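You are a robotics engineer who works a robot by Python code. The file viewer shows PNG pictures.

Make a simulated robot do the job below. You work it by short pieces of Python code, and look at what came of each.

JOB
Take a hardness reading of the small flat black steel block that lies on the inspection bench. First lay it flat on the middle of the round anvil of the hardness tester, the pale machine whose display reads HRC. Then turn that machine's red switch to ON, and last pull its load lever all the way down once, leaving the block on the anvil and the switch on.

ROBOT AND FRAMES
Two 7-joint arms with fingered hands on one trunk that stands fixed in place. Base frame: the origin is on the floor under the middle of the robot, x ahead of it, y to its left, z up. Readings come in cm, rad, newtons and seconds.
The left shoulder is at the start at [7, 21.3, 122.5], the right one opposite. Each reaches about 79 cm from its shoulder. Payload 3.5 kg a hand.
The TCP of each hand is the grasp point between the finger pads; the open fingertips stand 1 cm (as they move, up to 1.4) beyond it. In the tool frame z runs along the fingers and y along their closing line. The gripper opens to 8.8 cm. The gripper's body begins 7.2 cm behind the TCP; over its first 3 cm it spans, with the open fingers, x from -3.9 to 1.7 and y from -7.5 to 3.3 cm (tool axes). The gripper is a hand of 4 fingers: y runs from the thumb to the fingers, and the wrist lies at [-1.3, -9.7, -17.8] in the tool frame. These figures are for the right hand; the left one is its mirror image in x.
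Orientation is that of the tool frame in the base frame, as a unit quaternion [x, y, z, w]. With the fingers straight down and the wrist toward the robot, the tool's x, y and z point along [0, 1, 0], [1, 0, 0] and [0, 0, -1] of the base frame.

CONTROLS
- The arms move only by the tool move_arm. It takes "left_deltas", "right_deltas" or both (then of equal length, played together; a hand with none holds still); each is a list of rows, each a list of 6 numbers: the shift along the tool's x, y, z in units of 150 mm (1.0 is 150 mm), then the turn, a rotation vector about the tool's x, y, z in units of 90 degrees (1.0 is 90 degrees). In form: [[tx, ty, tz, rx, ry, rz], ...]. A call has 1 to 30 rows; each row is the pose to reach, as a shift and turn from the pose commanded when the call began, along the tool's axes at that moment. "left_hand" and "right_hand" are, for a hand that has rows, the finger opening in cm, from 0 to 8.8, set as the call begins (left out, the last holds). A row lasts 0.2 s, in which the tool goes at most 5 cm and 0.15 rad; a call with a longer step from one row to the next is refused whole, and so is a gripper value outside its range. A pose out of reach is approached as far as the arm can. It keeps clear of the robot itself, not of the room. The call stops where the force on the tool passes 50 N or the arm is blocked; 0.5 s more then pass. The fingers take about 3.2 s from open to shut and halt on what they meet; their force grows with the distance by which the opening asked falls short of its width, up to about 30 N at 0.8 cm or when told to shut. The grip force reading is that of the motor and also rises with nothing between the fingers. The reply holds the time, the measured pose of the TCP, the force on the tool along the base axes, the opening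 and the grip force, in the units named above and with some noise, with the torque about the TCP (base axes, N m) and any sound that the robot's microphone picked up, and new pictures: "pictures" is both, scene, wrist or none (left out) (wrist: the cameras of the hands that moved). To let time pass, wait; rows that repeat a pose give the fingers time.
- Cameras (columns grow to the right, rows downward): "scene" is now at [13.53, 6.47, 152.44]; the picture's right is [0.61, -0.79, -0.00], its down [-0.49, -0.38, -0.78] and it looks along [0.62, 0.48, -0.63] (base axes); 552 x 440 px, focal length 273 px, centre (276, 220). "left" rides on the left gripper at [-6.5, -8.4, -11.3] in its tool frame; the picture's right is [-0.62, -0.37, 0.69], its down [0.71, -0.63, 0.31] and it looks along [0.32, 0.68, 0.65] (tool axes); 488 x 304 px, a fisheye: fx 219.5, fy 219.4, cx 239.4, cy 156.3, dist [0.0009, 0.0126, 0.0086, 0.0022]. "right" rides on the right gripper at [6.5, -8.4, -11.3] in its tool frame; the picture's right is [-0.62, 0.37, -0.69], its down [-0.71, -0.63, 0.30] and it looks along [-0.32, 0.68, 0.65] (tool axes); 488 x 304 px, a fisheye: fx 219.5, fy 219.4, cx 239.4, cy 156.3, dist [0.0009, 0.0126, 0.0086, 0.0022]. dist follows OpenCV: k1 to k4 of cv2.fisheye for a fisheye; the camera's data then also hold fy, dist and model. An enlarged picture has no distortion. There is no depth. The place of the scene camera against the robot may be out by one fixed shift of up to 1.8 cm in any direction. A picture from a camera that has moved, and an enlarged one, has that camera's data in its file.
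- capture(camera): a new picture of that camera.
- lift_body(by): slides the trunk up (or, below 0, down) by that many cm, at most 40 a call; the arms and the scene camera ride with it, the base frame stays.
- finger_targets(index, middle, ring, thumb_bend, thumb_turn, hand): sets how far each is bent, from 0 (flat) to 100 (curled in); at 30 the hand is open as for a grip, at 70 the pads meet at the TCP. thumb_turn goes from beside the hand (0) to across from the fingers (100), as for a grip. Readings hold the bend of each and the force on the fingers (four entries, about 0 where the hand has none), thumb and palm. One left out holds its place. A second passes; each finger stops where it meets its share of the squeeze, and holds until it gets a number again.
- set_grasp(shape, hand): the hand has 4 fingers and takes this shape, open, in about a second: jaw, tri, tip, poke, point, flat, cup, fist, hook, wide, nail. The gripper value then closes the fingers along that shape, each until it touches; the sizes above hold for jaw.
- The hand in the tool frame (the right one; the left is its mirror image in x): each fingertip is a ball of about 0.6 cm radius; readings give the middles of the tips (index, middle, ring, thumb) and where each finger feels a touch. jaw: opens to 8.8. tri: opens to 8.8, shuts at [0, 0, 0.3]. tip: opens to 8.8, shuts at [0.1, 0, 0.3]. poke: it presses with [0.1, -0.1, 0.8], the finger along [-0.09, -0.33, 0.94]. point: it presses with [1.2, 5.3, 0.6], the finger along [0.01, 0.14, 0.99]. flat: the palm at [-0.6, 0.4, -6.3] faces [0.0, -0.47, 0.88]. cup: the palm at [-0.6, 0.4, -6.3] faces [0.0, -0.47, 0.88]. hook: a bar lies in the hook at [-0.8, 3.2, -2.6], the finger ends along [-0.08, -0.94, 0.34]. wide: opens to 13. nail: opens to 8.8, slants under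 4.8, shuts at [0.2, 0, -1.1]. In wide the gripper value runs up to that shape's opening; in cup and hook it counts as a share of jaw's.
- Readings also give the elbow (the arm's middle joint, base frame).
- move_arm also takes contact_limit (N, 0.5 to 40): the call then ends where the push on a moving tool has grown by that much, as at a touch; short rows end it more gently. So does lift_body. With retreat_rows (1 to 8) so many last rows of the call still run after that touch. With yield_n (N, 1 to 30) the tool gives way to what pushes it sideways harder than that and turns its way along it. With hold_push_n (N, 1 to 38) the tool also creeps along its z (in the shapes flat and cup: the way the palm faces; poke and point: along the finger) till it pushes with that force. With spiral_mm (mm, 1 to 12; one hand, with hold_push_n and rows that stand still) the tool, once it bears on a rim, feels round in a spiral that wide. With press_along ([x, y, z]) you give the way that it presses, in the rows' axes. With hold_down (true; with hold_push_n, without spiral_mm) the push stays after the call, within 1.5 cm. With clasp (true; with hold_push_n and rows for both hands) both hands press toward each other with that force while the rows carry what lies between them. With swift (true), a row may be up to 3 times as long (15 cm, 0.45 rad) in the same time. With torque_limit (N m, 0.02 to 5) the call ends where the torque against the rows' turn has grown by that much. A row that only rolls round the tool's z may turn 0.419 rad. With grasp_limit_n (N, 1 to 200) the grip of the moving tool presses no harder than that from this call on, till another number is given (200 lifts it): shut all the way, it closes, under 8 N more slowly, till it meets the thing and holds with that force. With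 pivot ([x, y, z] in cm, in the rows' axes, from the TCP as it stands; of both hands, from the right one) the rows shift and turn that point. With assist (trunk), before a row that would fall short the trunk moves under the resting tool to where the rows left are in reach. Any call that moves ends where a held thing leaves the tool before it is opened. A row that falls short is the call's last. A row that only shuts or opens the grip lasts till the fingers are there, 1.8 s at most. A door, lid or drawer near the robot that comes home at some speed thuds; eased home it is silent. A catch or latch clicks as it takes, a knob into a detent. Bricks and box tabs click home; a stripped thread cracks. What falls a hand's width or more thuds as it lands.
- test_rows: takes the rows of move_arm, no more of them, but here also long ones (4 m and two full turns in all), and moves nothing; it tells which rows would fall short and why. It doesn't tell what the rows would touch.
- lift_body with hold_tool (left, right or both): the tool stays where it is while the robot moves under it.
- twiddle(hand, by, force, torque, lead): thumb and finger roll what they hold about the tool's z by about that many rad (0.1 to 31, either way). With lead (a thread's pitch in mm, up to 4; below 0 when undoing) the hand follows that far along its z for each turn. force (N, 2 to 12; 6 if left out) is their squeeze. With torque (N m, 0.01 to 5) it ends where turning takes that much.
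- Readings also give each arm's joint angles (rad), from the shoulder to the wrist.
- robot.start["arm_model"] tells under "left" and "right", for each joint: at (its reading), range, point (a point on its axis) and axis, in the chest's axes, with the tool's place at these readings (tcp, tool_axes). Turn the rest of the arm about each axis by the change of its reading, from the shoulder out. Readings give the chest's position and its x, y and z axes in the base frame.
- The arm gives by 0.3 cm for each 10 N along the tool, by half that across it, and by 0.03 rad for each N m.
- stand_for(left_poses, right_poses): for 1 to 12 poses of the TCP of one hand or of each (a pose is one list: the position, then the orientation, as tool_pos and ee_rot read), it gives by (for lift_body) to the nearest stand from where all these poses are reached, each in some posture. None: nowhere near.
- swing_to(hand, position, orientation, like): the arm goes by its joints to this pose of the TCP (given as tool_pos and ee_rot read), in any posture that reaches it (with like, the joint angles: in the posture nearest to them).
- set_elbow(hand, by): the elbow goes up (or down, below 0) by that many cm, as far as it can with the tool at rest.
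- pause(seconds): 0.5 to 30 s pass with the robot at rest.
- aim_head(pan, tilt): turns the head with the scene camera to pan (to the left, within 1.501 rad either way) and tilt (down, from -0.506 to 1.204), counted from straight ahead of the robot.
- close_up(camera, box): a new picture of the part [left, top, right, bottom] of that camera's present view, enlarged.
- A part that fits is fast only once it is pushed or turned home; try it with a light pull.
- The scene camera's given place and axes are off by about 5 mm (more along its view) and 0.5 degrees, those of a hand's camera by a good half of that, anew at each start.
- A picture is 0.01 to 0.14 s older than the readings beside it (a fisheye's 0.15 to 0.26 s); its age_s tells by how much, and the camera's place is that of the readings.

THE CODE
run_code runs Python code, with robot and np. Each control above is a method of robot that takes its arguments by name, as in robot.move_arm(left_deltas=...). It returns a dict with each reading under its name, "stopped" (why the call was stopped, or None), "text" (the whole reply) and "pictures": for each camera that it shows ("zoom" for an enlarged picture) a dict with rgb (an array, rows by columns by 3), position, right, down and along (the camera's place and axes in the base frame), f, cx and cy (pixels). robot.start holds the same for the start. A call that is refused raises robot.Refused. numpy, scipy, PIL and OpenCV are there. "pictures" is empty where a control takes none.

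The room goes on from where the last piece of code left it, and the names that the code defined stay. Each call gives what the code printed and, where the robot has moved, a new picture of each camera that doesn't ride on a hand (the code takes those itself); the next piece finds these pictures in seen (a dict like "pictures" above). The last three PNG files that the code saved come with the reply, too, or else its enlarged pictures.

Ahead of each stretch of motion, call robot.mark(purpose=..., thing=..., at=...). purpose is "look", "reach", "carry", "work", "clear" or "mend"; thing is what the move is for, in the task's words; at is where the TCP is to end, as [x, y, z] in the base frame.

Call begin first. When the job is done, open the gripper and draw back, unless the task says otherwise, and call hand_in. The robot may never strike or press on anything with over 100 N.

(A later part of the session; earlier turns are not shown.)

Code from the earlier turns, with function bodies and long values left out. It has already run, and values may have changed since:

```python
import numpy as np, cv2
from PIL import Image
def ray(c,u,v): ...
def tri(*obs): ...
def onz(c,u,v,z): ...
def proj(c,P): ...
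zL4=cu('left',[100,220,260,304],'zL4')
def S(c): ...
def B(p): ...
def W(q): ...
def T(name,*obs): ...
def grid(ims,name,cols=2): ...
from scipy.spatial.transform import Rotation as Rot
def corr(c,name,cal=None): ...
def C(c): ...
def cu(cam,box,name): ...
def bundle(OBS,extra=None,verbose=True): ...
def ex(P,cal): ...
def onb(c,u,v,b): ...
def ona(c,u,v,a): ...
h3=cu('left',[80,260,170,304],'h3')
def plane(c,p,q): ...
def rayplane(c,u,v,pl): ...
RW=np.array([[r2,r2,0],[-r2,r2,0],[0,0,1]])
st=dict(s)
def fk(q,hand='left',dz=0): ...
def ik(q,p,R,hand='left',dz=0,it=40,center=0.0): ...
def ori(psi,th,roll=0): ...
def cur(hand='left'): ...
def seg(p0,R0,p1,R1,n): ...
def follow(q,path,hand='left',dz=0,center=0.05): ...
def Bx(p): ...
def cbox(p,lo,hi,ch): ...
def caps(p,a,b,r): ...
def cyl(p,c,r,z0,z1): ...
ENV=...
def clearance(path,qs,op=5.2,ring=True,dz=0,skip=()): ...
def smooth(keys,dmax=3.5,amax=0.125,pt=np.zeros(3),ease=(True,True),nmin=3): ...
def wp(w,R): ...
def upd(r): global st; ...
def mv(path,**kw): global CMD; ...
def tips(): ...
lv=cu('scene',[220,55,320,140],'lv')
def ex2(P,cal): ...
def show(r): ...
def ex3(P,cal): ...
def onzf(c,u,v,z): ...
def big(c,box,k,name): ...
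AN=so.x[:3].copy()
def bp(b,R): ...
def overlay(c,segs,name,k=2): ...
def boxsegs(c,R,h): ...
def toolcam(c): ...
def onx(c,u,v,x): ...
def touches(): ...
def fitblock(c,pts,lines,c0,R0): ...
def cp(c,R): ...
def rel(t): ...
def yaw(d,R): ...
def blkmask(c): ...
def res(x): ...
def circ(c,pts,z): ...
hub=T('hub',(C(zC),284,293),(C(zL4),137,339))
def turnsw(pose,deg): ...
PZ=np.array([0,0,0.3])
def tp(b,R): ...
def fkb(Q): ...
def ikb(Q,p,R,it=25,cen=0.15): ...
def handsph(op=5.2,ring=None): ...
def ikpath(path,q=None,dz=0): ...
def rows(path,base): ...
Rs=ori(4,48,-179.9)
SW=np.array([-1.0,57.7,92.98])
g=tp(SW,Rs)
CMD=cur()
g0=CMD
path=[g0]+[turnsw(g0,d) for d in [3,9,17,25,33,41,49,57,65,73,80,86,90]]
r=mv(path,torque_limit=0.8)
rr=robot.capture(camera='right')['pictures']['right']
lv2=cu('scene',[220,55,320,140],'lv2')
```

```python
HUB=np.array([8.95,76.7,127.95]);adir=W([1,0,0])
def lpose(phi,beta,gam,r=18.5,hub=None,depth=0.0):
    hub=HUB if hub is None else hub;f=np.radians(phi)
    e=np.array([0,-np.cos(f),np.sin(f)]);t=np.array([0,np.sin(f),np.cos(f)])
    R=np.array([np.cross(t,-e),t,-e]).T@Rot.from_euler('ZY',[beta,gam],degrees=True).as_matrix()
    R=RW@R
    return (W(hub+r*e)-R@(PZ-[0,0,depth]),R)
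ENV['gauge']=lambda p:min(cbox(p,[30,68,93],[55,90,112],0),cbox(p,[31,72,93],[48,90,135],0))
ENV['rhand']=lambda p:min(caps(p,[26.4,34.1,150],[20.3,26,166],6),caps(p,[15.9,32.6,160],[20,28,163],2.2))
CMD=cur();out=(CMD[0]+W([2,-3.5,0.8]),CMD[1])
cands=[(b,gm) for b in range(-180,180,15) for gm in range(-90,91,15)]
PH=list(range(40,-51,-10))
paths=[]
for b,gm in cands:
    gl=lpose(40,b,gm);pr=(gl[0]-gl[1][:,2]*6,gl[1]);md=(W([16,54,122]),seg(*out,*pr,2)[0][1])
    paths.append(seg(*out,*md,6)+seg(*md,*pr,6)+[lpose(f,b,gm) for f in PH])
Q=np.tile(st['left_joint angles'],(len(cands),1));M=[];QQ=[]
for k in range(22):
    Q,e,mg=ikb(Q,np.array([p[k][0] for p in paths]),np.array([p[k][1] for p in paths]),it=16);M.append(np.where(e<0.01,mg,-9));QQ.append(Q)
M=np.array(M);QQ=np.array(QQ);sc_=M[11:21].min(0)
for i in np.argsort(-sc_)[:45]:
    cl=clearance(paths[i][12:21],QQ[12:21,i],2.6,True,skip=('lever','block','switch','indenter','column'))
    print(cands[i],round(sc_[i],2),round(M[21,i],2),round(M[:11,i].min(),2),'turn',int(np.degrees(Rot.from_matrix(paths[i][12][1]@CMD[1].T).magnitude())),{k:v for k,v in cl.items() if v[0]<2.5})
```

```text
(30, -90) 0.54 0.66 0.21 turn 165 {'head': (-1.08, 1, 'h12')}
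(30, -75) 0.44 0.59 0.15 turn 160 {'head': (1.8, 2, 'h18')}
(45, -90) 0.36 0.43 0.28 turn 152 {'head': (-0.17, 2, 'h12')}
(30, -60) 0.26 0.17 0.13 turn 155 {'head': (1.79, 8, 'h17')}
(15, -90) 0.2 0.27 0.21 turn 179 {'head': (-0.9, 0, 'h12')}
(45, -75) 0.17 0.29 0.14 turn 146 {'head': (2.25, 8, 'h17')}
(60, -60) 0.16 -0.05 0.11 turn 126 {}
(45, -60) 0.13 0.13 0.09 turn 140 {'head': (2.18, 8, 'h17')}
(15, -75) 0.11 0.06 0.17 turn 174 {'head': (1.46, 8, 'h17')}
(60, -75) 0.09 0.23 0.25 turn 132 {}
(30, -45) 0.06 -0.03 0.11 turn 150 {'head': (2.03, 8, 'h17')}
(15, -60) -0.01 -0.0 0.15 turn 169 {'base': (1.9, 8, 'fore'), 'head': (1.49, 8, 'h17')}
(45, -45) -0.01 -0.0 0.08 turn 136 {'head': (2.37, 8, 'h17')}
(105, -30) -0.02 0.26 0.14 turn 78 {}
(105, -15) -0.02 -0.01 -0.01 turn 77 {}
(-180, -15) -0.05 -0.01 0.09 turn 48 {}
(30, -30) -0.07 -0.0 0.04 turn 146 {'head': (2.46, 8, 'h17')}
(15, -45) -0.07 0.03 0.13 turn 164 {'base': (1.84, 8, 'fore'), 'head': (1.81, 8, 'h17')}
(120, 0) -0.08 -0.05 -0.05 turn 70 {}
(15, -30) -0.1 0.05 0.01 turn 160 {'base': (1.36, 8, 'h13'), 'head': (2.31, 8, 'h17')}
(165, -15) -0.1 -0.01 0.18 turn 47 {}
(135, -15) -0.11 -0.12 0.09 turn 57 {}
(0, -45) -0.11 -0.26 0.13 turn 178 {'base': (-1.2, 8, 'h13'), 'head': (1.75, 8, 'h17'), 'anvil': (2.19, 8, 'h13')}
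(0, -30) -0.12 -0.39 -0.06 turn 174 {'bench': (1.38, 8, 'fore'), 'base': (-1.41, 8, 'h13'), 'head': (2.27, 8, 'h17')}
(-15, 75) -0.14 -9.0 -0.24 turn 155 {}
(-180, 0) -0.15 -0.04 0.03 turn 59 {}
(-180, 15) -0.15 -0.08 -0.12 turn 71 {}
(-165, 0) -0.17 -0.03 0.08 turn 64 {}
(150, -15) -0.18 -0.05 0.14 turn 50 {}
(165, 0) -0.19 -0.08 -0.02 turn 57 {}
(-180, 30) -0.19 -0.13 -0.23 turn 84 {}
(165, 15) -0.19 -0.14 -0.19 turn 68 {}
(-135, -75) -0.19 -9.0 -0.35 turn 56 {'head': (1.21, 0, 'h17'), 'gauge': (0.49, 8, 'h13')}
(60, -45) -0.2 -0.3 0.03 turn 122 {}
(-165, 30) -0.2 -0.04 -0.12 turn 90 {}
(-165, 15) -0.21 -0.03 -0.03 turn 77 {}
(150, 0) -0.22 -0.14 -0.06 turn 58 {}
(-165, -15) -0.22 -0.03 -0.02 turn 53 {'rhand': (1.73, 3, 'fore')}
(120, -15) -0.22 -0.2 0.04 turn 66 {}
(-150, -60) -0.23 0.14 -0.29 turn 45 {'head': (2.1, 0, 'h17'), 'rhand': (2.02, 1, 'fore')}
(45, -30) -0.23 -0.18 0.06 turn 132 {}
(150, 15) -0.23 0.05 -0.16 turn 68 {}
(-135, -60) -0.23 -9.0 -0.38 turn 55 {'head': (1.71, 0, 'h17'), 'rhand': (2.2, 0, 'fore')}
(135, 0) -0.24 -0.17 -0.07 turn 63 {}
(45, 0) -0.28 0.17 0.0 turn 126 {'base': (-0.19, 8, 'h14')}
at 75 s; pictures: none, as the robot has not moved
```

```python
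ENV['lever']=lambda p:min(caps(p,[9,76.6,127.9],[8.7,56.3,143.1],1.4),caps(p,[9,76.6,127.9],[9,61,142.4],1.4))
ENV['head']=lambda p:cbox(p,[-9.0,64.2,120],[7.1,94,136],0)
ENV['switch']=lambda p:cbox(p,[-3.2,56.6,92.4],[1.2,60,93.6],0)
best=[]
for b,gm in [(40,-68),(50,-68),(58,-65)]:
  gl=lpose(39,b,gm,19);pr=(gl[0]-gl[1][:,2]*6,gl[1])
  for md,fr in [([4,57,115],.5),([0,58,115],.5),([2,58,112],.65),([2,58,120],.5),([-2,59,115],.7)]:
    Rm=Rot.from_rotvec(Rot.from_matrix(pr[1]@out[1].T).as_rotvec()*fr).as_matrix()@out[1]
    Rm2=Rot.from_rotvec(Rot.from_matrix(pr[1]@out[1].T).as_rotvec()*.9).as_matrix()@out[1]
    path=smooth([CMD,out,(W(md),Rm),(W([2,57,136]),Rm2),pr],dmax=4,amax=0.14)
    arc=[gl]+[lpose(f,b,gm,19) for f in range(30,-51,-10)]
    qs,M=ikpath(path+arc);n=len(path)
    cl=clearance(path[2:],qs[2:n],4.0,None);cl2=clearance(arc,qs[n:],2.6,None,skip=('lever',))
    print(b,gm,md,fr,n,M[:n].min().round(2),M[n:].min().round(2),{k:v for k,v in cl.items() if v[0]<3},{k:v for k,v in cl2.items() if v[0]<3.5})
    print('    ',robot.test_rows(left_deltas=rows(path[1::2]+arc,CMD))['text'].split('\n')[0][:200])
```

```text
40 -68 [4, 57, 115] 0.5 23 -0.09 0.27 {'head': (2.54, 15, 'h7'), 'switch': (1.75, 0, 'h4'), 'lever': (1.64, 18, 'h4')} {'head': (2.9, 2, 'h17')}
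     every row is in reach
40 -68 [0, 58, 115] 0.5 23 -0.29 0.27 {'head': (2.02, 10, 'h13'), 'switch': (1.63, 0, 'h4'), 'lever': (1.51, 18, 'h4')} {'head': (2.9, 2, 'h17')}
     left hand would fall short: row 9, 10, 11, 12 (row 9: joint 1, 5 at its end (1 is at the shoulder); short by 1.7 cm and 0.07 rad; another posture of the arm reaches the last pose; with assist the robo
40 -68 [2, 58, 112] 0.65 24 -0.23 -0.03 {'head': (1.51, 12, 'h13'), 'switch': (1.53, 0, 'h4'), 'lever': (1.64, 19, 'h4')} {'head': (2.9, 2, 'h17')}
     every row is in reach
40 -68 [2, 58, 120] 0.5 23 -0.13 0.27 {'head': (2.11, 13, 'h9'), 'switch': (1.9, 0, 'h4'), 'lever': (1.54, 18, 'h4')} {'head': (2.9, 2, 'h17')}
     every row is in reach
40 -68 [-2, 59, 115] 0.7 25 -0.13 -0.03 {'head': (0.64, 13, 'h9'), 'switch': (1.55, 0, 'h4'), 'lever': (1.45, 20, 'h4')} {'head': (2.9, 2, 'h17')}
     left hand would fall short: row 10, 11, 12, 13 (row 10: joint 1, 5 at its end (1 is at the shoulder); short by 3.0 cm and 0.052 rad; another posture of the arm reaches the last pose; with assist the r
50 -68 [4, 57, 115] 0.5 22 -0.08 0.13 {'head': (2.43, 13, 'h9'), 'switch': (1.8, 0, 'h4'), 'lever': (0.98, 17, 'h4')} {'head': (2.91, 2, 'h17')}
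     left hand would fall short: row 9 (row 9: joint 1, 5 at its end (1 is at the shoulder); short by 2.5 cm and 0.087 rad; another posture of the arm reaches the last pose; with assist the robot looks for
50 -68 [0, 58, 115] 0.5 22 -0.2 0.13 {'head': (1.6, 11, 'h12'), 'switch': (1.66, 0, 'h4'), 'lever': (0.83, 17, 'h4')} {'head': (2.91, 2, 'h17')}
     left hand would fall short: row 9, 10, 11 (row 9: joint 1, 5 at its end (1 is at the shoulder); short by 5.1 cm and 0.192 rad; another posture of the arm reaches the last pose; with assist the robot l
50 -68 [2, 58, 112] 0.65 24 -0.37 0.13 {'head': (0.58, 12, 'h13'), 'switch': (1.53, 0, 'h4'), 'lever': (0.95, 19, 'h4')} {'head': (2.91, 2, 'h17')}
     every row is in reach
50 -68 [2, 58, 120] 0.5 22 -0.11 0.13 {'head': (2.03, 12, 'h9'), 'switch': (1.95, 0, 'h4'), 'lever': (0.85, 17, 'h4')} {'head': (2.91, 2, 'h17')}
     left hand would fall short: row 9, 10, 11 (row 9: joint 1, 5 at its end (1 is at the shoulder); short by 4.2 cm and 0.192 rad; another posture of the arm reaches the last pose; with assist the robot l
50 -68 [-2, 59, 115] 0.7 24 -0.18 -0.02 {'head': (-0.09, 11, 'h13'), 'switch': (1.54, 0, 'h4'), 'lever': (0.79, 19, 'h4')} {'head': (2.91, 2, 'h17')}
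     left hand would fall short: row 10, 11, 12, 13 (row 10: joint 1, 5 at its end (1 is at the shoulder); short by 6.9 cm and 0.122 rad; another posture of the arm reaches the last pose; with assist the r
58 -65 [4, 57, 115] 0.5 21 -0.09 0.02 {'head': (2.65, 10, 'h12'), 'switch': (1.85, 0, 'h4'), 'lever': (0.43, 16, 'h4')} {'head': (3.19, 2, 'h17')}
     left hand would fall short: row 9, 10 (row 9: joint 1, 5 at its end (1 is at the shoulder); short by 7.9 cm and 0.209 rad; another posture of the arm reaches the last pose; with assist the robot looks
58 -65 [0, 58, 115] 0.5 21 -0.18 0.02 {'head': (1.81, 10, 'h12'), 'switch': (1.7, 0, 'h4'), 'lever': (0.28, 16, 'h4')} {'head': (3.19, 2, 'h17')}
     left hand would fall short: row 8, 9, 10 (row 8: joint 1, 5 at its end (1 is at the shoulder); short by 0.6 cm and 0.017 rad; another posture of the arm reaches the last pose; with assist the robot lo
58 -65 [2, 58, 112] 0.65 23 -0.23 0.02 {'head': (0.68, 11, 'h13'), 'switch': (1.51, 0, 'h4'), 'lever': (0.41, 18, 'h4')} {'head': (3.19, 2, 'h17')}
     left hand would fall short: row 9, 10, 11 (row 9: joint 1, 5 at its end (1 is at the shoulder); short by 1.1 cm and 0.017 rad; another posture of the arm reaches the last pose; with assist the robot l
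58 -65 [2, 58, 120] 0.5 21 -0.11 0.02 {'head': (2.35, 11, 'h9'), 'switch': (1.98, 0, 'h4'), 'lever': (0.29, 16, 'h4')} {'head': (3.19, 2, 'h17')}
     left hand would fall short: row 9, 10 (row 9: joint 1, 5 at its end (1 is at the shoulder); short by 7.4 cm and 0.244 rad; another posture of the arm reaches the last pose; with assist the robot looks
58 -65 [-2, 59, 115] 0.7 23 -0.24 -0.01 {'head': (-0.1, 11, 'h13'), 'switch': (1.51, 0, 'h4'), 'lever': (0.26, 18, 'h4')} {'head': (3.19, 2, 'h17')}
     left hand would fall short: row 9, 10, 11 (row 9: joint 1, 5 at its end (1 is at the shoulder); short by 2.0 cm and 0.035 rad; another posture of the arm reaches the last pose; with assist the robot l
at 75 s; pictures: scene
```

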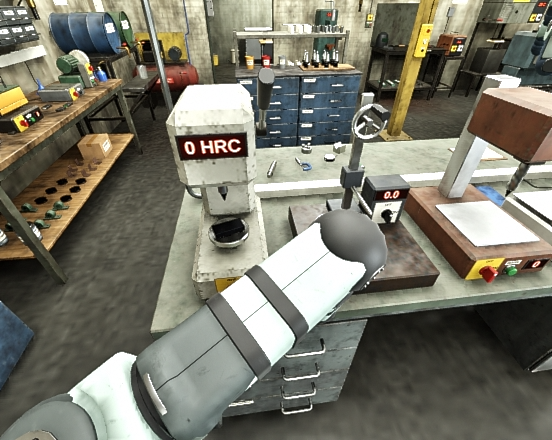

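```python
def bigg(c,box,k,name,g=0.55):
    im=(255*(c['rgb']/255.)**g).astype(np.uint8);im=Image.fromarray(im).crop(box);im.resize((im.width*k,im.height*k),Image.BICUBIC).save(name+'.png')
bigg(h3,(190,240,390,470),4,'a1');bigg(zL4,(40,310,180,470),6,'a2');bigg(lv,(170,30,350,430),2,'a3',0.7)
```

```text
at 75 s; pictures: a1.png, a2.png, a3.png
```

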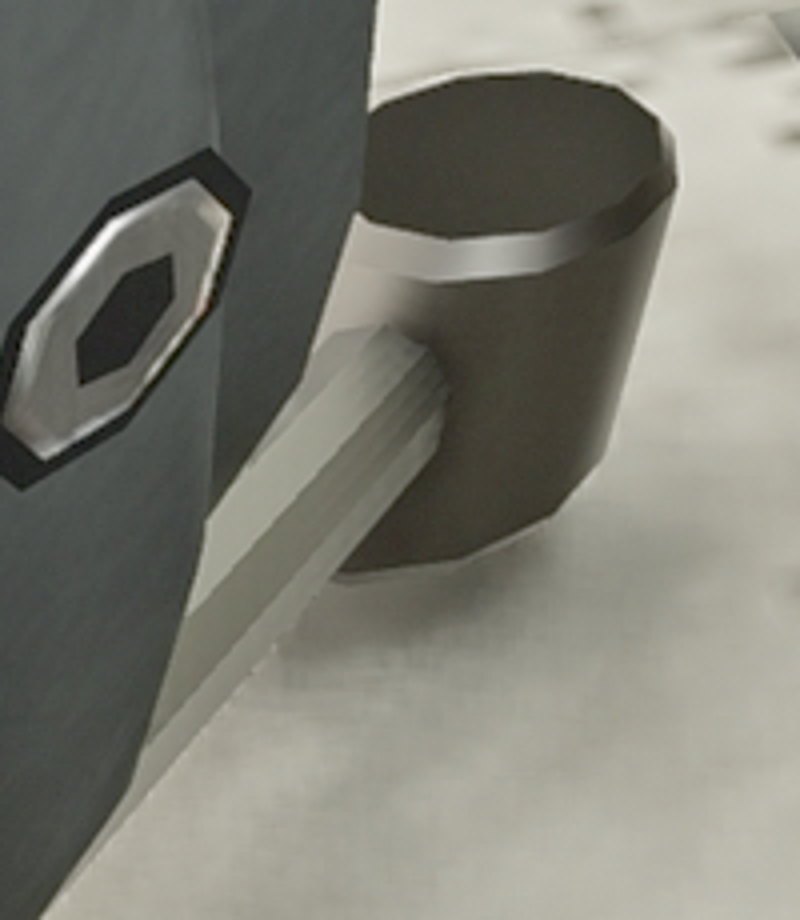

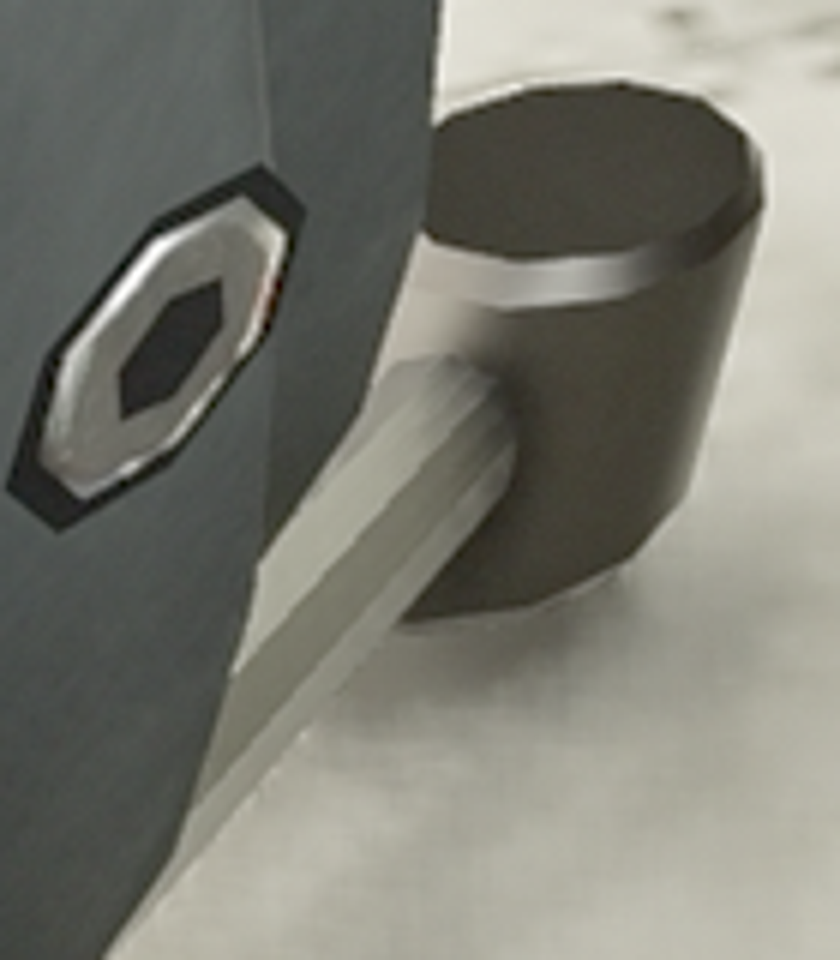

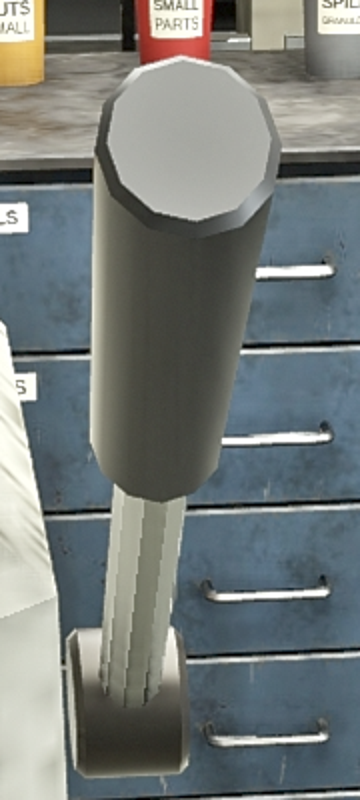

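```python
for e1,e2 in [((299.25,351.25),(205,465)),((190+425/4,240+348/4),(190+187/4,240+615/4))]:
    n=plane(C(h3),e1,e2)[1];d=Bx(np.cross(n,adir));d*=np.sign(d[2]);PHI=np.degrees(np.arctan2(d[2],-d[1]));print('phi',PHI)
    f=np.radians(PHI);pl=(hub,W([0,np.sin(f),np.cos(f)]))
    for uv in [(263.5,99),(247,250)]:
        P=rayplane(C(lv),*uv,pl);print(B(P),np.linalg.norm((B(P)-B(hub))[1:]))
```

```text
phi 40.74457665745696
[  9.18  59.74 142.48] 22.278824026415755
[  9.19  66.86 136.35] 12.8835437671473
phi 41.00863411236634
[  9.2   59.94 142.44] 22.10141171961647
[  9.2   67.   136.31] 12.751521477847268
at 75 s; pictures: none, as the robot has not moved
```

```python
ENV['lever']=lambda p:caps(p,[8.95,76.7,127.9],[8.9,60.2,142.2],1.5)
def vbox(P,lo,hi):
    c=(np.array(lo)+hi)/2;h=(np.array(hi)-lo)/2;d=abs(P-c)-h
    return np.linalg.norm(np.maximum(d,0),axis=-1)+np.minimum(d.max(-1),0)
def vcap(P,a,b,r):
    a,b=np.array(a,float),np.array(b,float);t=np.clip((P-a)@(b-a)/((b-a)@(b-a)),0,1);return np.linalg.norm(P-a-t[...,None]*(b-a),axis=-1)-r
HS=handsph(5.0,None);HC=np.array([c for c,r in HS]);HR=np.array([r for c,r in HS])
BE,GA=40,-68
gl=lpose(40.7,BE,GA,19);pr=(gl[0]-gl[1][:,2]*5,gl[1])
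rv_=Rot.from_matrix(pr[1]@out[1].T).as_rotvec()
def mk(x):
    return smooth([CMD,out,(W(x[0:3]),Rot.from_rotvec(x[3:6]/20).as_matrix()@Rot.from_rotvec(rv_*.45).as_matrix()@out[1]),(W(x[6:9]),Rot.from_rotvec(x[9:12]/20).as_matrix()@Rot.from_rotvec(rv_*.85).as_matrix()@out[1]),pr],dmax=4,amax=0.14,nmin=24)
def score(X):
    ps=[mk(x) for x in X];L=np.array([len(p) for p in ps]);ps=[[p[int(round(k*(len(p)-1)/23))] for k in range(24)] for p in ps]
    Q=np.tile(st['left_joint angles'],(len(X),1));M=[];D=[];J=0
    for k in range(24):
        pp_,RR=np.array([p[k][0] for p in ps]),np.array([p[k][1] for p in ps])
        Q2,e,mg=ikb(Q,pp_,RR,it=8);J=J+abs(Q2-Q).sum(1);Q=Q2
        if k<3:continue
        M.append(np.where(e<0.01,mg,-1))
        P=(pp_[:,None]+np.einsum('nij,mj->nmi',RR,HC))@RW;A=fkb(Q)[2]@RW
        P=np.concatenate([P,np.stack([A[:,3]+(A[:,4]-A[:,3])*t for t in(0,.33,.66,1)],1)],1);rr_=np.r_[HR,[4.8]*4]
        d=np.min([vbox(P,[-9,64.2,120],[7.1,94,136]),vbox(P,[-11,59.9,88],[9,94,98]),vbox(P,[-6.5,65.3,98],[4.5,77,105]),vcap(P,[8.95,76.7,127.9],[8.9,60.2,142.2],1.3)+1,vcap(P,[26.4,34.1,150],[20.3,26,166],6)],0)-rr_
        D.append(d.min(1))
    M=np.min(M,0);D=np.min(D,0)
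    return np.minimum(M,0.2)*10+np.minimum(D,3.5)-0.25*J-0.2*(L-24),M,D,J
rng=np.random.default_rng(0);mu=np.array([6,56,115,0,0,0,3,57,135,0,0,0.]);sg=np.ones(12)*3
for it in range(10):
    X=mu+sg*rng.standard_normal((80,12));X[0]=mu;S_,M,D,J=score(X);i=np.argsort(-S_)[:14];mu=X[i].mean(0);sg=X[i].std(0)*0.8+sg*0.25
xb=X[i[0]];print(xb,M[i[0]],D[i[0]],J[i[0]])
path=mk(xb);arc=[gl]+[lpose(f,BE,GA,19) for f in range(30,-51,-10)]
qs,M=ikpath(path+arc)
for (p,R),q,m_ in zip(path+arc,qs,M):print(B(p),q.round(2),round(m_,2))
print(clearance(path,qs,5.0,None))
print(robot.test_rows(left_deltas=rows(path+arc[::2],CMD))['text'])
```

```text
[ 11.806  52.913 117.664  -2.892  -3.737   0.077   1.027  56.856 141.448  -5.855  -2.564  -0.375] 0.06717748439111393 3.5633970962406076 7.779266446001528
[-0.15 56.38 93.42] [ 1.93 -0.2  -0.06  1.81  0.75 -0.29 -1.54] 0.2
[ 1.2  54.08 94.02] [ 1.96 -0.18  0.07  1.84  0.88 -0.29 -1.53] 0.22
[ 3.58 52.55 96.67] [ 2.08 -0.14  0.2   1.89  0.93 -0.33 -1.52] 0.27
[ 5.49 52.08 99.44] [ 2.21 -0.05  0.28  1.93  0.93 -0.35 -1.52] 0.35
[  6.94  51.99 101.92] [ 2.33  0.03  0.32  1.95  0.92 -0.38 -1.51] 0.43
[  8.14  52.06 104.25] [ 2.43  0.12  0.35  1.96  0.89 -0.4  -1.51] 0.52
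[  9.15  52.2  106.49] [ 2.52  0.21  0.37  1.96  0.87 -0.43 -1.51] 0.44
[ 10.    52.37 108.67] [ 2.6   0.31  0.39  1.95  0.85 -0.46 -1.5 ] 0.36
[ 10.69  52.55 110.79] [ 2.67  0.41  0.41  1.94  0.85 -0.49 -1.5 ] 0.29
[ 11.23  52.71 112.86] [ 2.73  0.51  0.44  1.92  0.85 -0.52 -1.5 ] 0.24
[ 11.6   52.84 114.89] [ 2.78  0.63  0.48  1.9   0.87 -0.55 -1.5 ] 0.19
[ 11.79  52.91 116.86] [ 2.81  0.75  0.53  1.88  0.91 -0.57 -1.5 ] 0.16
[ 11.73  52.93 118.82] [ 2.83  0.88  0.61  1.85  0.97 -0.59 -1.51] 0.14
[ 11.29  53.05 121.  ] [ 2.83  1.    0.72  1.82  1.04 -0.62 -1.52] 0.14
[ 10.49  53.27 123.39] [ 2.81  1.11  0.84  1.76  1.12 -0.65 -1.54] 0.16
[  9.37  53.58 126.  ] [ 2.78  1.2   0.97  1.7   1.19 -0.7  -1.55] 0.18
[  7.95  54.   128.8 ] [ 2.76  1.26  1.08  1.62  1.25 -0.75 -1.56] 0.21
[  6.27  54.53 131.83] [ 2.75  1.3   1.17  1.53  1.3  -0.8  -1.56] 0.16
[  4.39  55.18 135.07] [ 2.75  1.32  1.25  1.42  1.35 -0.84 -1.54] 0.12
[  2.48  55.96 138.39] [ 2.77  1.33  1.31  1.32  1.39 -0.84 -1.51] 0.08
[  1.01  56.88 141.51] [ 2.79  1.32  1.39  1.26  1.41 -0.77 -1.43] 0.05
[  2.72  59.7  143.1 ] [ 2.74  1.27  1.4   1.2   1.33 -0.69 -1.36] 0.14
[  4.36  61.8  143.73] [ 2.7   1.22  1.39  1.15  1.25 -0.66 -1.33] 0.21
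[  5.19  62.85 144.03] [ 2.68  1.19  1.39  1.12  1.22 -0.64 -1.31] 0.25
[  8.74  62.33 140.55] [ 2.51  1.29  1.48  1.36  1.06 -0.54 -1.17] 0.41
[  8.74  60.24 137.66] [ 2.45  1.45  1.54  1.65  0.95 -0.41 -1.21] 0.51
[  8.74  58.8  134.65] [ 2.37  1.58  1.57  1.87  0.84 -0.32 -1.3 ] 0.59
[  8.74  57.91 131.44] [ 2.29  1.7   1.55  2.03  0.69 -0.24 -1.45] 0.49
[  8.74  57.59 128.13] [ 2.21  1.81  1.48  2.14  0.52 -0.19 -1.66] 0.38
[  8.74  57.85 124.81] [ 2.14  1.88  1.37  2.19  0.33 -0.17 -1.91] 0.32
[  8.74  58.68 121.58] [ 2.06  1.92  1.23  2.19  0.12 -0.19 -2.19] 0.33
[  8.74  60.06 118.55] [ 2.01  1.89  1.08  2.13 -0.09 -0.26 -2.44] 0.38
[  8.74  61.94 115.8 ] [ 1.96  1.82  0.92  2.02 -0.32 -0.36 -2.63] 0.37
[  8.74  64.28 113.42] [ 1.93  1.68  0.75  1.85 -0.61 -0.45 -2.74] 0.27
{'bench': (1.17, 0, 'h5'), 'base': (2.36, 0, 'h0'), 'head': (4.73, 17, 'h7'), 'column': (26.5, 0, 'h0'), 'anvil': (7.95, 0, 'h0'), 'indenter': (17.42, 15, 'h1'), 'switch': (0.91, 0, 'h16'), 'lever': (2.36, 17, 'h9'), 'plate': (10.47, 3, 'h7'), 'gauge': (19.37, 9, 'h7'), 'block': (12.65, 0, 'h0'), 'rhand': (9.99, 3, 'fore')}
every row is in reach
left fingertips at the last pose, as now bent (base frame): [[50.6, 36.6, 116.2], [45.3, 38.2, 117.2], [45.0, 39.2, 118.4], [50.1, 38.1, 115.1]]
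at 75 s; pictures: scene
```

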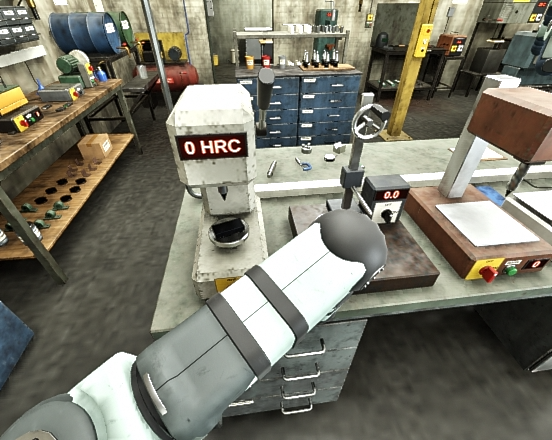

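```python
robot.mark(purpose='clear',thing='red switch of the hardness tester',at=list(map(float,out[0])))
r=mv([CMD]*2,left_hand=2.6);print(st['left_width'],st['left_finger forces'])
if st['left_width']>1.8 and not r['stopped']:
    robot.mark(purpose='reach',thing='load lever of the hardness tester',at=list(map(float,gl[0])))
    r=mv(path,left_hand=5.2);show(r);print(tips())
    w5=cu('left',[150,60,400,304],'w5')
    s26=cu('scene',[170,200,290,320],'s26')
    Image.fromarray(robot.capture(camera='left')['pictures']['left']['rgb']).resize((976,608)).save('l.png')
```

```text
stopped: None | B [-0.82 57.64 93.17] err [-0.028  0.071 -0.06 ] [0.001 0.001 0.003]
2.37 [0.0, 0.0, 0.1, 0.0, 0.0, 0.0]
stopped: None | B [  5.49  62.59 144.02] err [ 0.309 -0.264 -0.009] [ 0.003 -0.001 -0.002]
clock: 81.9
left_tool_pos: [48.14, 40.37, 144.02]
left_ee_rot: [0.743, 0.544, 0.003, 0.39]
left_ft_force: [0.5, 0.1, -0.5]
left_wrist_torque: [-0.02, -0.02, 0.01]
left_width: 5.51
left_gripper_force: 0.0
left_shape: tip
left_bend: [46.0, 93.0, 95.0, 44.0, 99.0]
left_finger forces: [0.0, 0.0, 0.1, 0.0, 0.1, 0.1]
left_fingertips: [[0.06, 3.17, 0.41], [0.76, -0.4, -3.93], [2.12, -0.57, -4.63], [-0.04, -3.25, 0.34]]
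left_joint angles: [2.73, 1.203, 1.319, 1.169, 1.173, -0.648, -1.264]
left_elbow: [12.64, 47.79, 134.67]
left joints allow a turn about the tool's z of: [1.047, -1.047]
trunk travel left (down, up): [-78.9, 5.1]
chest position: [0.26, 0.11, 122.56]
[[  7.808  64.168 145.557]
 [  2.228  63.452 146.202]
 [  1.234  64.613 146.019]
 [  3.656  60.903 141.906]]
at 82 s; pictures: scene, w5.png, s26.png, l.png
```

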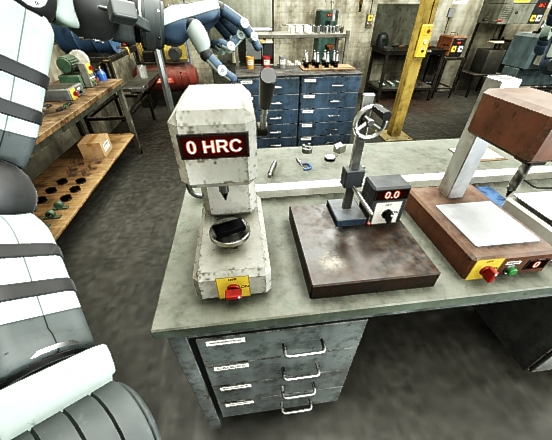

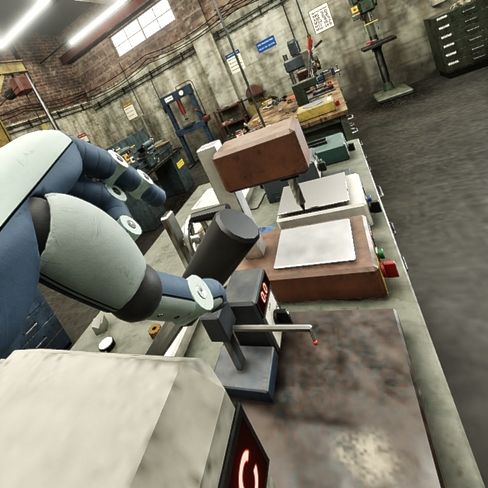

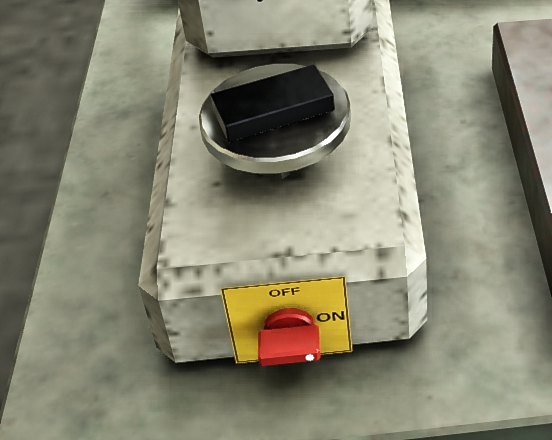

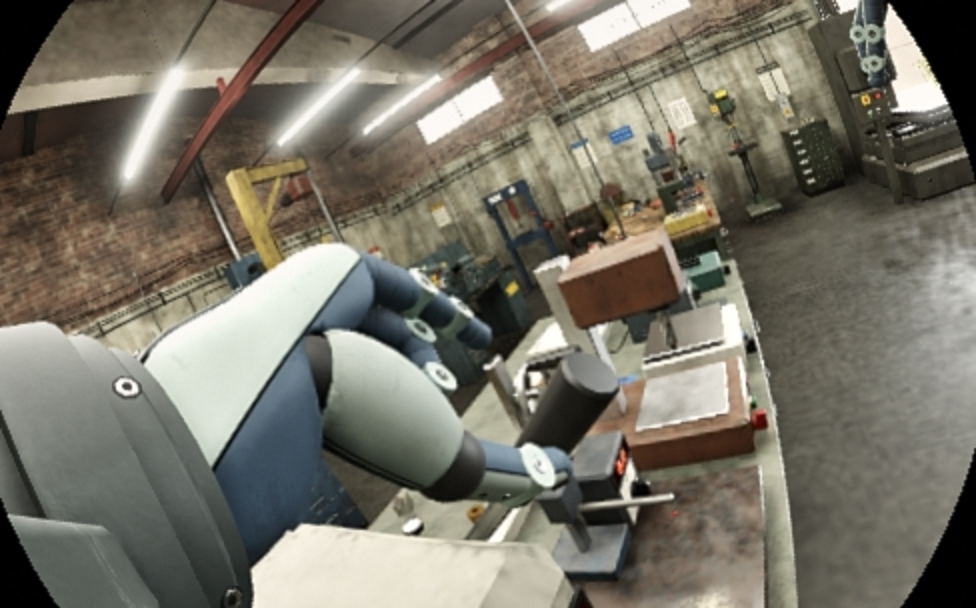

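```python
w6=cu('left',[225,150,335,285],'w6')
E=T('end',(C(w5),238,225),(C(lv),263.5,99))
print(proj(C(w6),E),[proj(C(w6),E+(W([9.2,76.62,127.94])-E)*t) for t in(.3,.6,.8)])
p1,R1=cur();print('end in tool',R1.T@(E-p1),'y in B',Bx(R1[:,1]))
```

```text
end [ 49.33  36.37 142.08] B [  9.16  60.6  142.08] [0.26, 0.26]
[264.707 106.954] [array([177.039, 247.432]), array([113.949, 348.526]), array([ 80.876, 401.523])]
end in tool [-1.942  0.245  4.165] y in B [0.643 0.496 0.583]
at 82 s; pictures: w6.png
```

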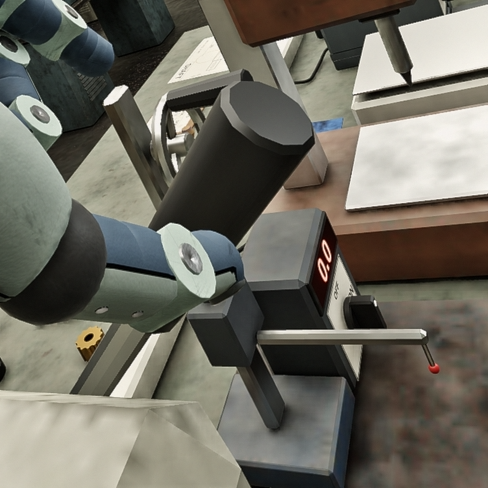

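```python
HUB=np.array([8.9,76.7,127.95]);RL=18.5;PH0=41.2
gl=lpose(PH0,BE,GA,RL,depth=0.2);CMD=cur()
path=smooth([CMD,gl],dmax=1.3)
r=mv(path,left_hand=4.0,contact_limit=6);print(tips(),st['left_finger forces'])
if not r['stopped']:
    CMD=cur();r=mv([gl]*5,left_hand=0,grasp_limit_n=20)
show(r);print(tips(),touches(),'F',Bx(st['left_ft_force']))
w7=cu('left',[190,110,360,280],'w7');s27=cu('scene',[190,30,310,140],'s27')
```

```text
stopped: None | B [  8.85  62.82 140.2 ] err [ 0.024  0.028 -0.005] [0.001 0.003 0.009]
[[ 10.716  64.143 141.51 ]
 [  5.649  63.645 142.426]
 [  4.598  64.774 142.178]
 [  7.286  61.337 138.44 ]] [0.1, 0.0, 0.1, 0.0, 0.2, 0.1]
stopped: None | B [  8.86  62.64 140.31] err [ 0.031 -0.149  0.105] [ 0.001  0.003 -0.002]
clock: 85.9
left_tool_pos: [50.56, 38.03, 140.31]
left_ee_rot: [0.742, 0.546, -0.002, 0.389]
left_ft_force: [1.6, 0.0, 0.2]
left_mean force: [0.48, 0.02, 0.19]
left_wrist_torque: [0.01, -0.05, -0.01]
left_width: 1.99
left_gripper_force: 20.1
left_shape: tip
left_bend: [59.0, 96.0, 97.0, 63.0, 100.0]
left_finger forces: [19.9, 0.0, 0.0, 0.1, 18.6, 0.0]
left_fingertips: [[-0.03, 1.78, 0.25], [0.72, -0.38, -4.35], [2.01, -0.69, -5.06], [-0.03, -1.36, 0.2]]
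left_touch: [[-0.01, 1.55, 0.29], -, -, [-0.04, -1.08, 0.19]]
left_joint angles: [2.609, 1.286, 1.344, 1.37, 1.005, -0.567, -1.138]
left_elbow: [13.3, 49.02, 131.91]
left joints allow a turn about the tool's z of: [1.396, -1.745]
trunk travel left (down, up): [-78.9, 5.1]
chest position: [0.32, 0.15, 122.52]
[[ 10.195  63.484 141.172]
 [  5.329  63.554 142.817]
 [  4.257  64.583 142.582]
 [  8.132  61.911 139.401]] [array([ 10.069,  63.381, 141.003]), None, None, array([  8.309,  62.044, 139.574])] F [1.131 1.131 0.2  ]
at 86 s; pictures: scene, w7.png, s27.png
```

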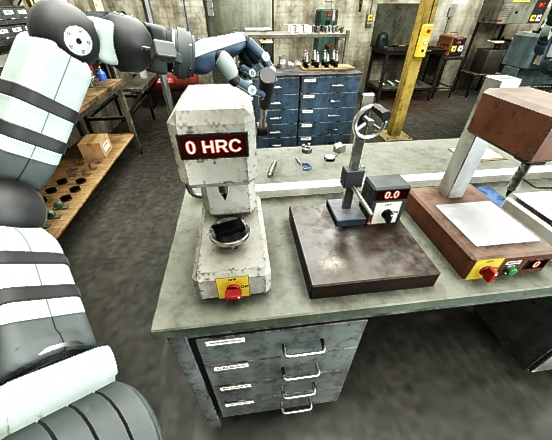

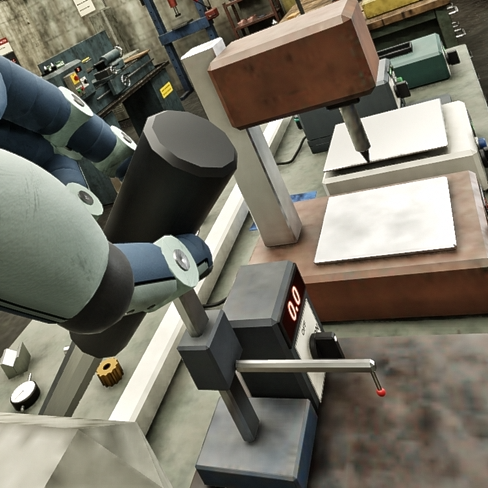

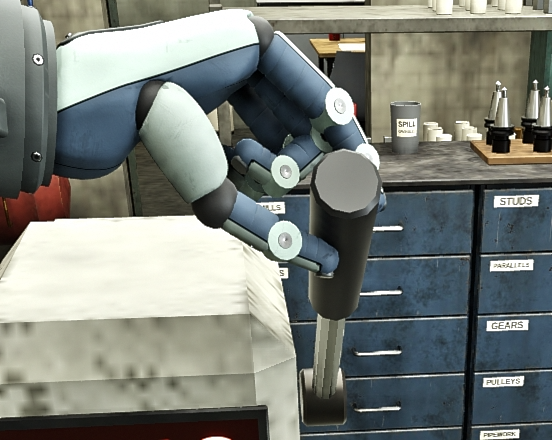

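```python
CMD=cur();L0=CMD
def arcp(deg,base=None):
    base=base or L0;Rr=Rot.from_rotvec(adir*np.radians(deg)).as_matrix();c=W(HUB)
    return (c+Rr@(base[0]-c),Rr@base[1])
def lstate():
    p=Bx(cur()[0])-HUB;p0_=Bx(L0[0])-HUB;f=np.arctan2(p[2],-p[1]);F=Bx(st['left_ft_force'])
    d=np.degrees(np.arctan2(p0_[2],-p0_[1])-f)
    print('pulled',round(d,1),'r',round(np.hypot(p[1],p[2]),2),'Ft',round(F@[0,np.sin(f),np.cos(f)],1),'Fr',round(F@[0,-np.cos(f),np.sin(f)],1),'Fa',round(F[0],1));return d
print(robot.test_rows(left_deltas=rows([arcp(d) for d in range(5,111,5)],CMD))['text'])
robot.mark(purpose='work',thing='load lever of the hardness tester',at=list(map(float,arcp(70)[0])))
r=mv([arcp(d) for d in [1.5,4.5,8.5,12.5,16.5,20.5,24.5,28.5,32,35]]);show(r);lstate()
w8=cu('left',[190,110,360,280],'w8')
```

```text
every row is in reach
left fingertips at the last pose, as now bent (base frame): [[55.9, 41.6, 110.9], [51.3, 43.9, 110.4], [50.5, 44.6, 111.5], [56.0, 44.7, 110.0]]
stopped: None | B [  8.75  58.27 130.22] err [-0.113  0.177  0.208] [-0.004 -0.006  0.   ]
clock: 88.4
left_tool_pos: [47.39, 35.02, 130.22]
left_ee_rot: [0.789, 0.439, 0.271, 0.332]
left_ft_force: [5.0, -0.1, 5.0]
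left_wrist_torque: [-0.06, 0.02, -0.01]
left_width: 1.99
left_gripper_force: 20.1
left_shape: tip
left_bend: [57.0, 100.0, 100.0, 63.0, 100.0]
left_finger forces: [22.6, 0.0, 0.1, 0.0, 16.1, 0.0]
left_fingertips: [[0.14, 1.9, 0.32], [0.7, -0.19, -5.06], [2.01, -0.39, -5.5], [-0.02, -1.25, 0.24]]
left_touch: [[0.1, 1.64, 0.26], -, -, [0.0, -0.88, 0.23]]
left_joint angles: [2.56, 1.745, 1.283, 2.054, 0.7, -0.213, -1.548]
left_elbow: [6.51, 50.61, 120.33]
left joints allow a turn about the tool's z of: [1.222, -1.222]
trunk travel left (down, up): [-78.9, 5.1]
chest position: [0.33, 0.14, 122.52]
pulled 34.3 r 18.57 Ft 5.4 Fr -2.8 Fa 3.6
at 88 s; pictures: scene, w8.png
```

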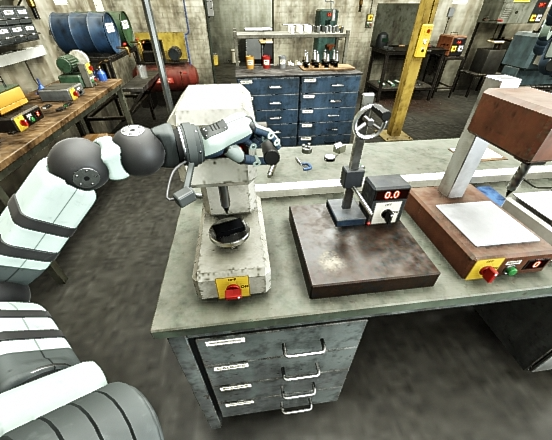

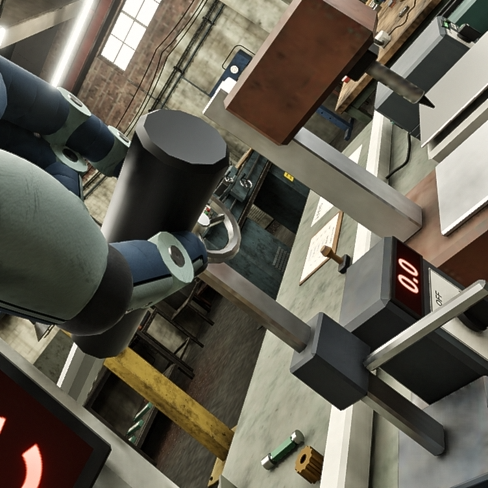

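```python
ENV['indenter']=lambda p:caps(p,[*AN[:2],106],[*AN[:2],120],1.2)
f=np.radians(PH0);L1=(L0[0]+W([0.08,0.08*np.cos(f),-0.08*np.sin(f)]),L0[1])
path=[arcp(d,L1) for d in np.arange(38,87,3)]
qs,M=ikpath(path);cl=clearance(path,qs,2.6,None,skip=('lever',));print(cl)
if min(v[0] for v in cl.values())>1:
    r=mv(path,contact_limit=10);show(r);dl=lstate()
    w9=cu('left',[190,110,360,280],'w9');s28=cu('scene',[160,110,310,260],'s28')
```

```text
{'bench': (16.48, 16, 'h14'), 'base': (7.05, 16, 'h14'), 'head': (2.39, 15, 'h17'), 'column': (18.66, 16, 'h0'), 'anvil': (7.53, 16, 'h14'), 'indenter': (7.44, 16, 'h2'), 'switch': (10.89, 16, 'h14'), 'plate': (23.04, 16, 'h0'), 'gauge': (19.99, 16, 'h4'), 'block': (9.19, 16, 'h14'), 'rhand': (25.77, 0, 'h6')}
stopped: stopped in row 12 (left hand): the force on the tool changed by as much as was asked; the commanded pose now lies on the row's line, as far along as the tool got | B [  8.76  59.79 120.89] err [-0.179 -3.66   6.045] [-0.312 -0.014 -0.006]
clock: 93.5
left_tool_pos: [48.47, 36.08, 120.89]
left_ee_rot: [0.766, 0.299, 0.51, 0.251]
left_ft_force: [-0.4, -2.4, 6.9]
left_wrist_torque: [-0.05, -0.11, -0.03]
left_width: 2.1
left_gripper_force: 19.8
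left_shape: tip
left_bend: [55.0, 100.0, 100.0, 63.0, 100.0]
left_finger forces: [20.8, 0.0, 0.1, 0.1, 13.7, 0.1]
left_fingertips: [[0.05, 2.06, 0.36], [0.7, -0.19, -5.06], [2.01, -0.39, -5.5], [-0.09, -1.01, 0.1]]
left_touch: [[0.0, 1.81, 0.32], -, -, [-0.16, -0.68, 0.16]]
left_joint angles: [2.426, 1.983, 0.944, 2.147, 0.22, -0.23, -2.396]
left_elbow: [1.86, 49.09, 114.33]
left joints allow a turn about the tool's z of: [0.698, -1.396]
trunk travel left (down, up): [-78.9, 5.1]
chest position: [0.19, 0.1, 122.62]
stopped in row 12 (left hand): the force on the tool changed by as much as was asked; the commanded pose now lies on the row's line, as far along as the tool got
pulled 64.0 r 18.33 Ft 7.1 Fr -0.8 Fa 1.4
at 93 s; pictures: scene, w9.png, s28.png
```

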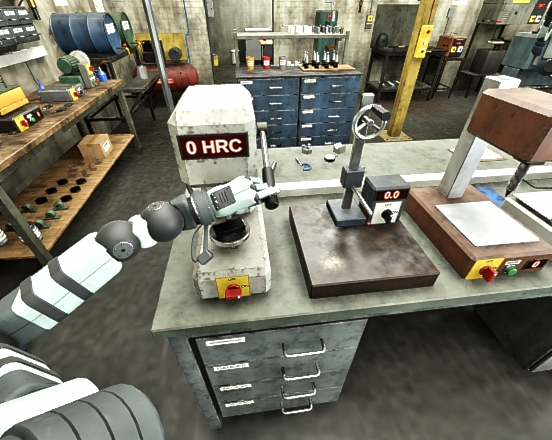

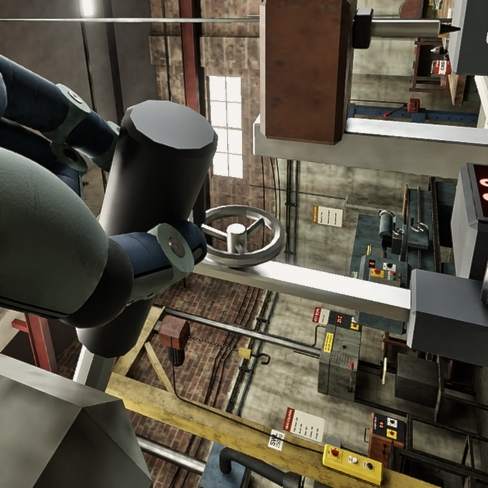

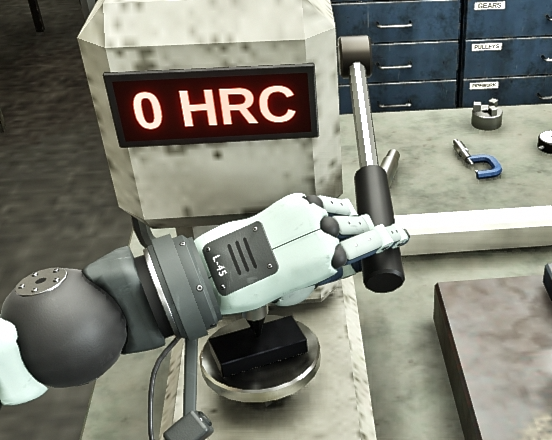

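```python
s29=cu('scene',[200,205,260,253],'s29')
r1=cu('right',[0,45,50,105],'r1')
```

```text
at 93 s; pictures: s29.png, r1.png
```

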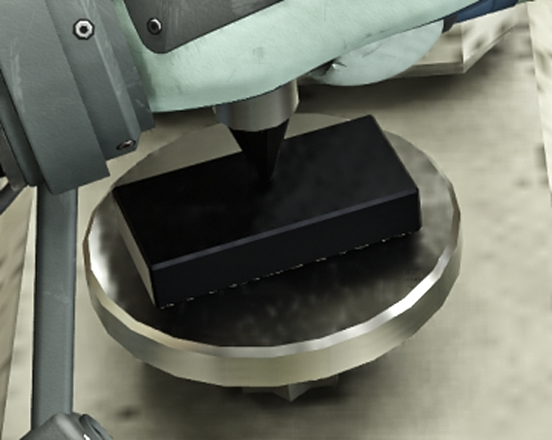

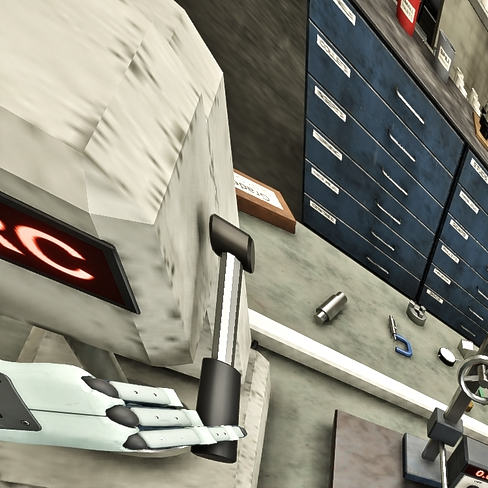

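```python
CMD=cur();Lb=CMD
path=[arcp(d,Lb) for d in [1,2,3,3.5,3.5,3.5,3.5,3.5]]
r=mv(path);show(r);lstate()
s30=cu('scene',[160,110,310,260],'s30');s31=cu('scene',[200,205,260,253],'s31')
```

```text
stopped: None | B [  9.19  59.88 119.97] err [ 0.424 -0.364  0.099] [ 0.     0.011 -0.004]
clock: 95.2
left_tool_pos: [48.84, 35.85, 119.97]
left_ee_rot: [0.764, 0.28, 0.531, 0.238]
left_ft_force: [7.2, -7.0, 11.4]
left_mean force: [7.51, -7.93, 11.2]
left_wrist_torque: [-0.08, 0.19, 0.16]
left_width: 1.96
left_gripper_force: 19.7
left_shape: tip
left_bend: [59.0, 100.0, 100.0, 65.0, 100.0]
left_finger forces: [22.9, 3.7, 0.0, 0.0, 8.3, 0.0]
left_fingertips: [[-0.13, 1.79, 0.31], [0.7, -0.19, -5.06], [2.01, -0.39, -5.5], [-0.16, -0.55, -0.04]]
left_touch: [[-0.01, 1.82, -0.27], [0.66, 1.31, -2.27], -, [0.03, -0.34, -0.06]]
left_joint angles: [2.417, 1.981, 0.894, 2.135, 0.168, -0.251, -2.484]
left_elbow: [1.83, 49.2, 114.03]
left joints allow a turn about the tool's z of: [0.698, -1.396]
trunk travel left (down, up): [-78.9, 5.1]
chest position: [0.29, -0.05, 122.56]
pulled 66.7 r 18.61 Ft 10.2 Fr -5.0 Fa 10.0
at 95 s; pictures: scene, s30.png, s31.png
```

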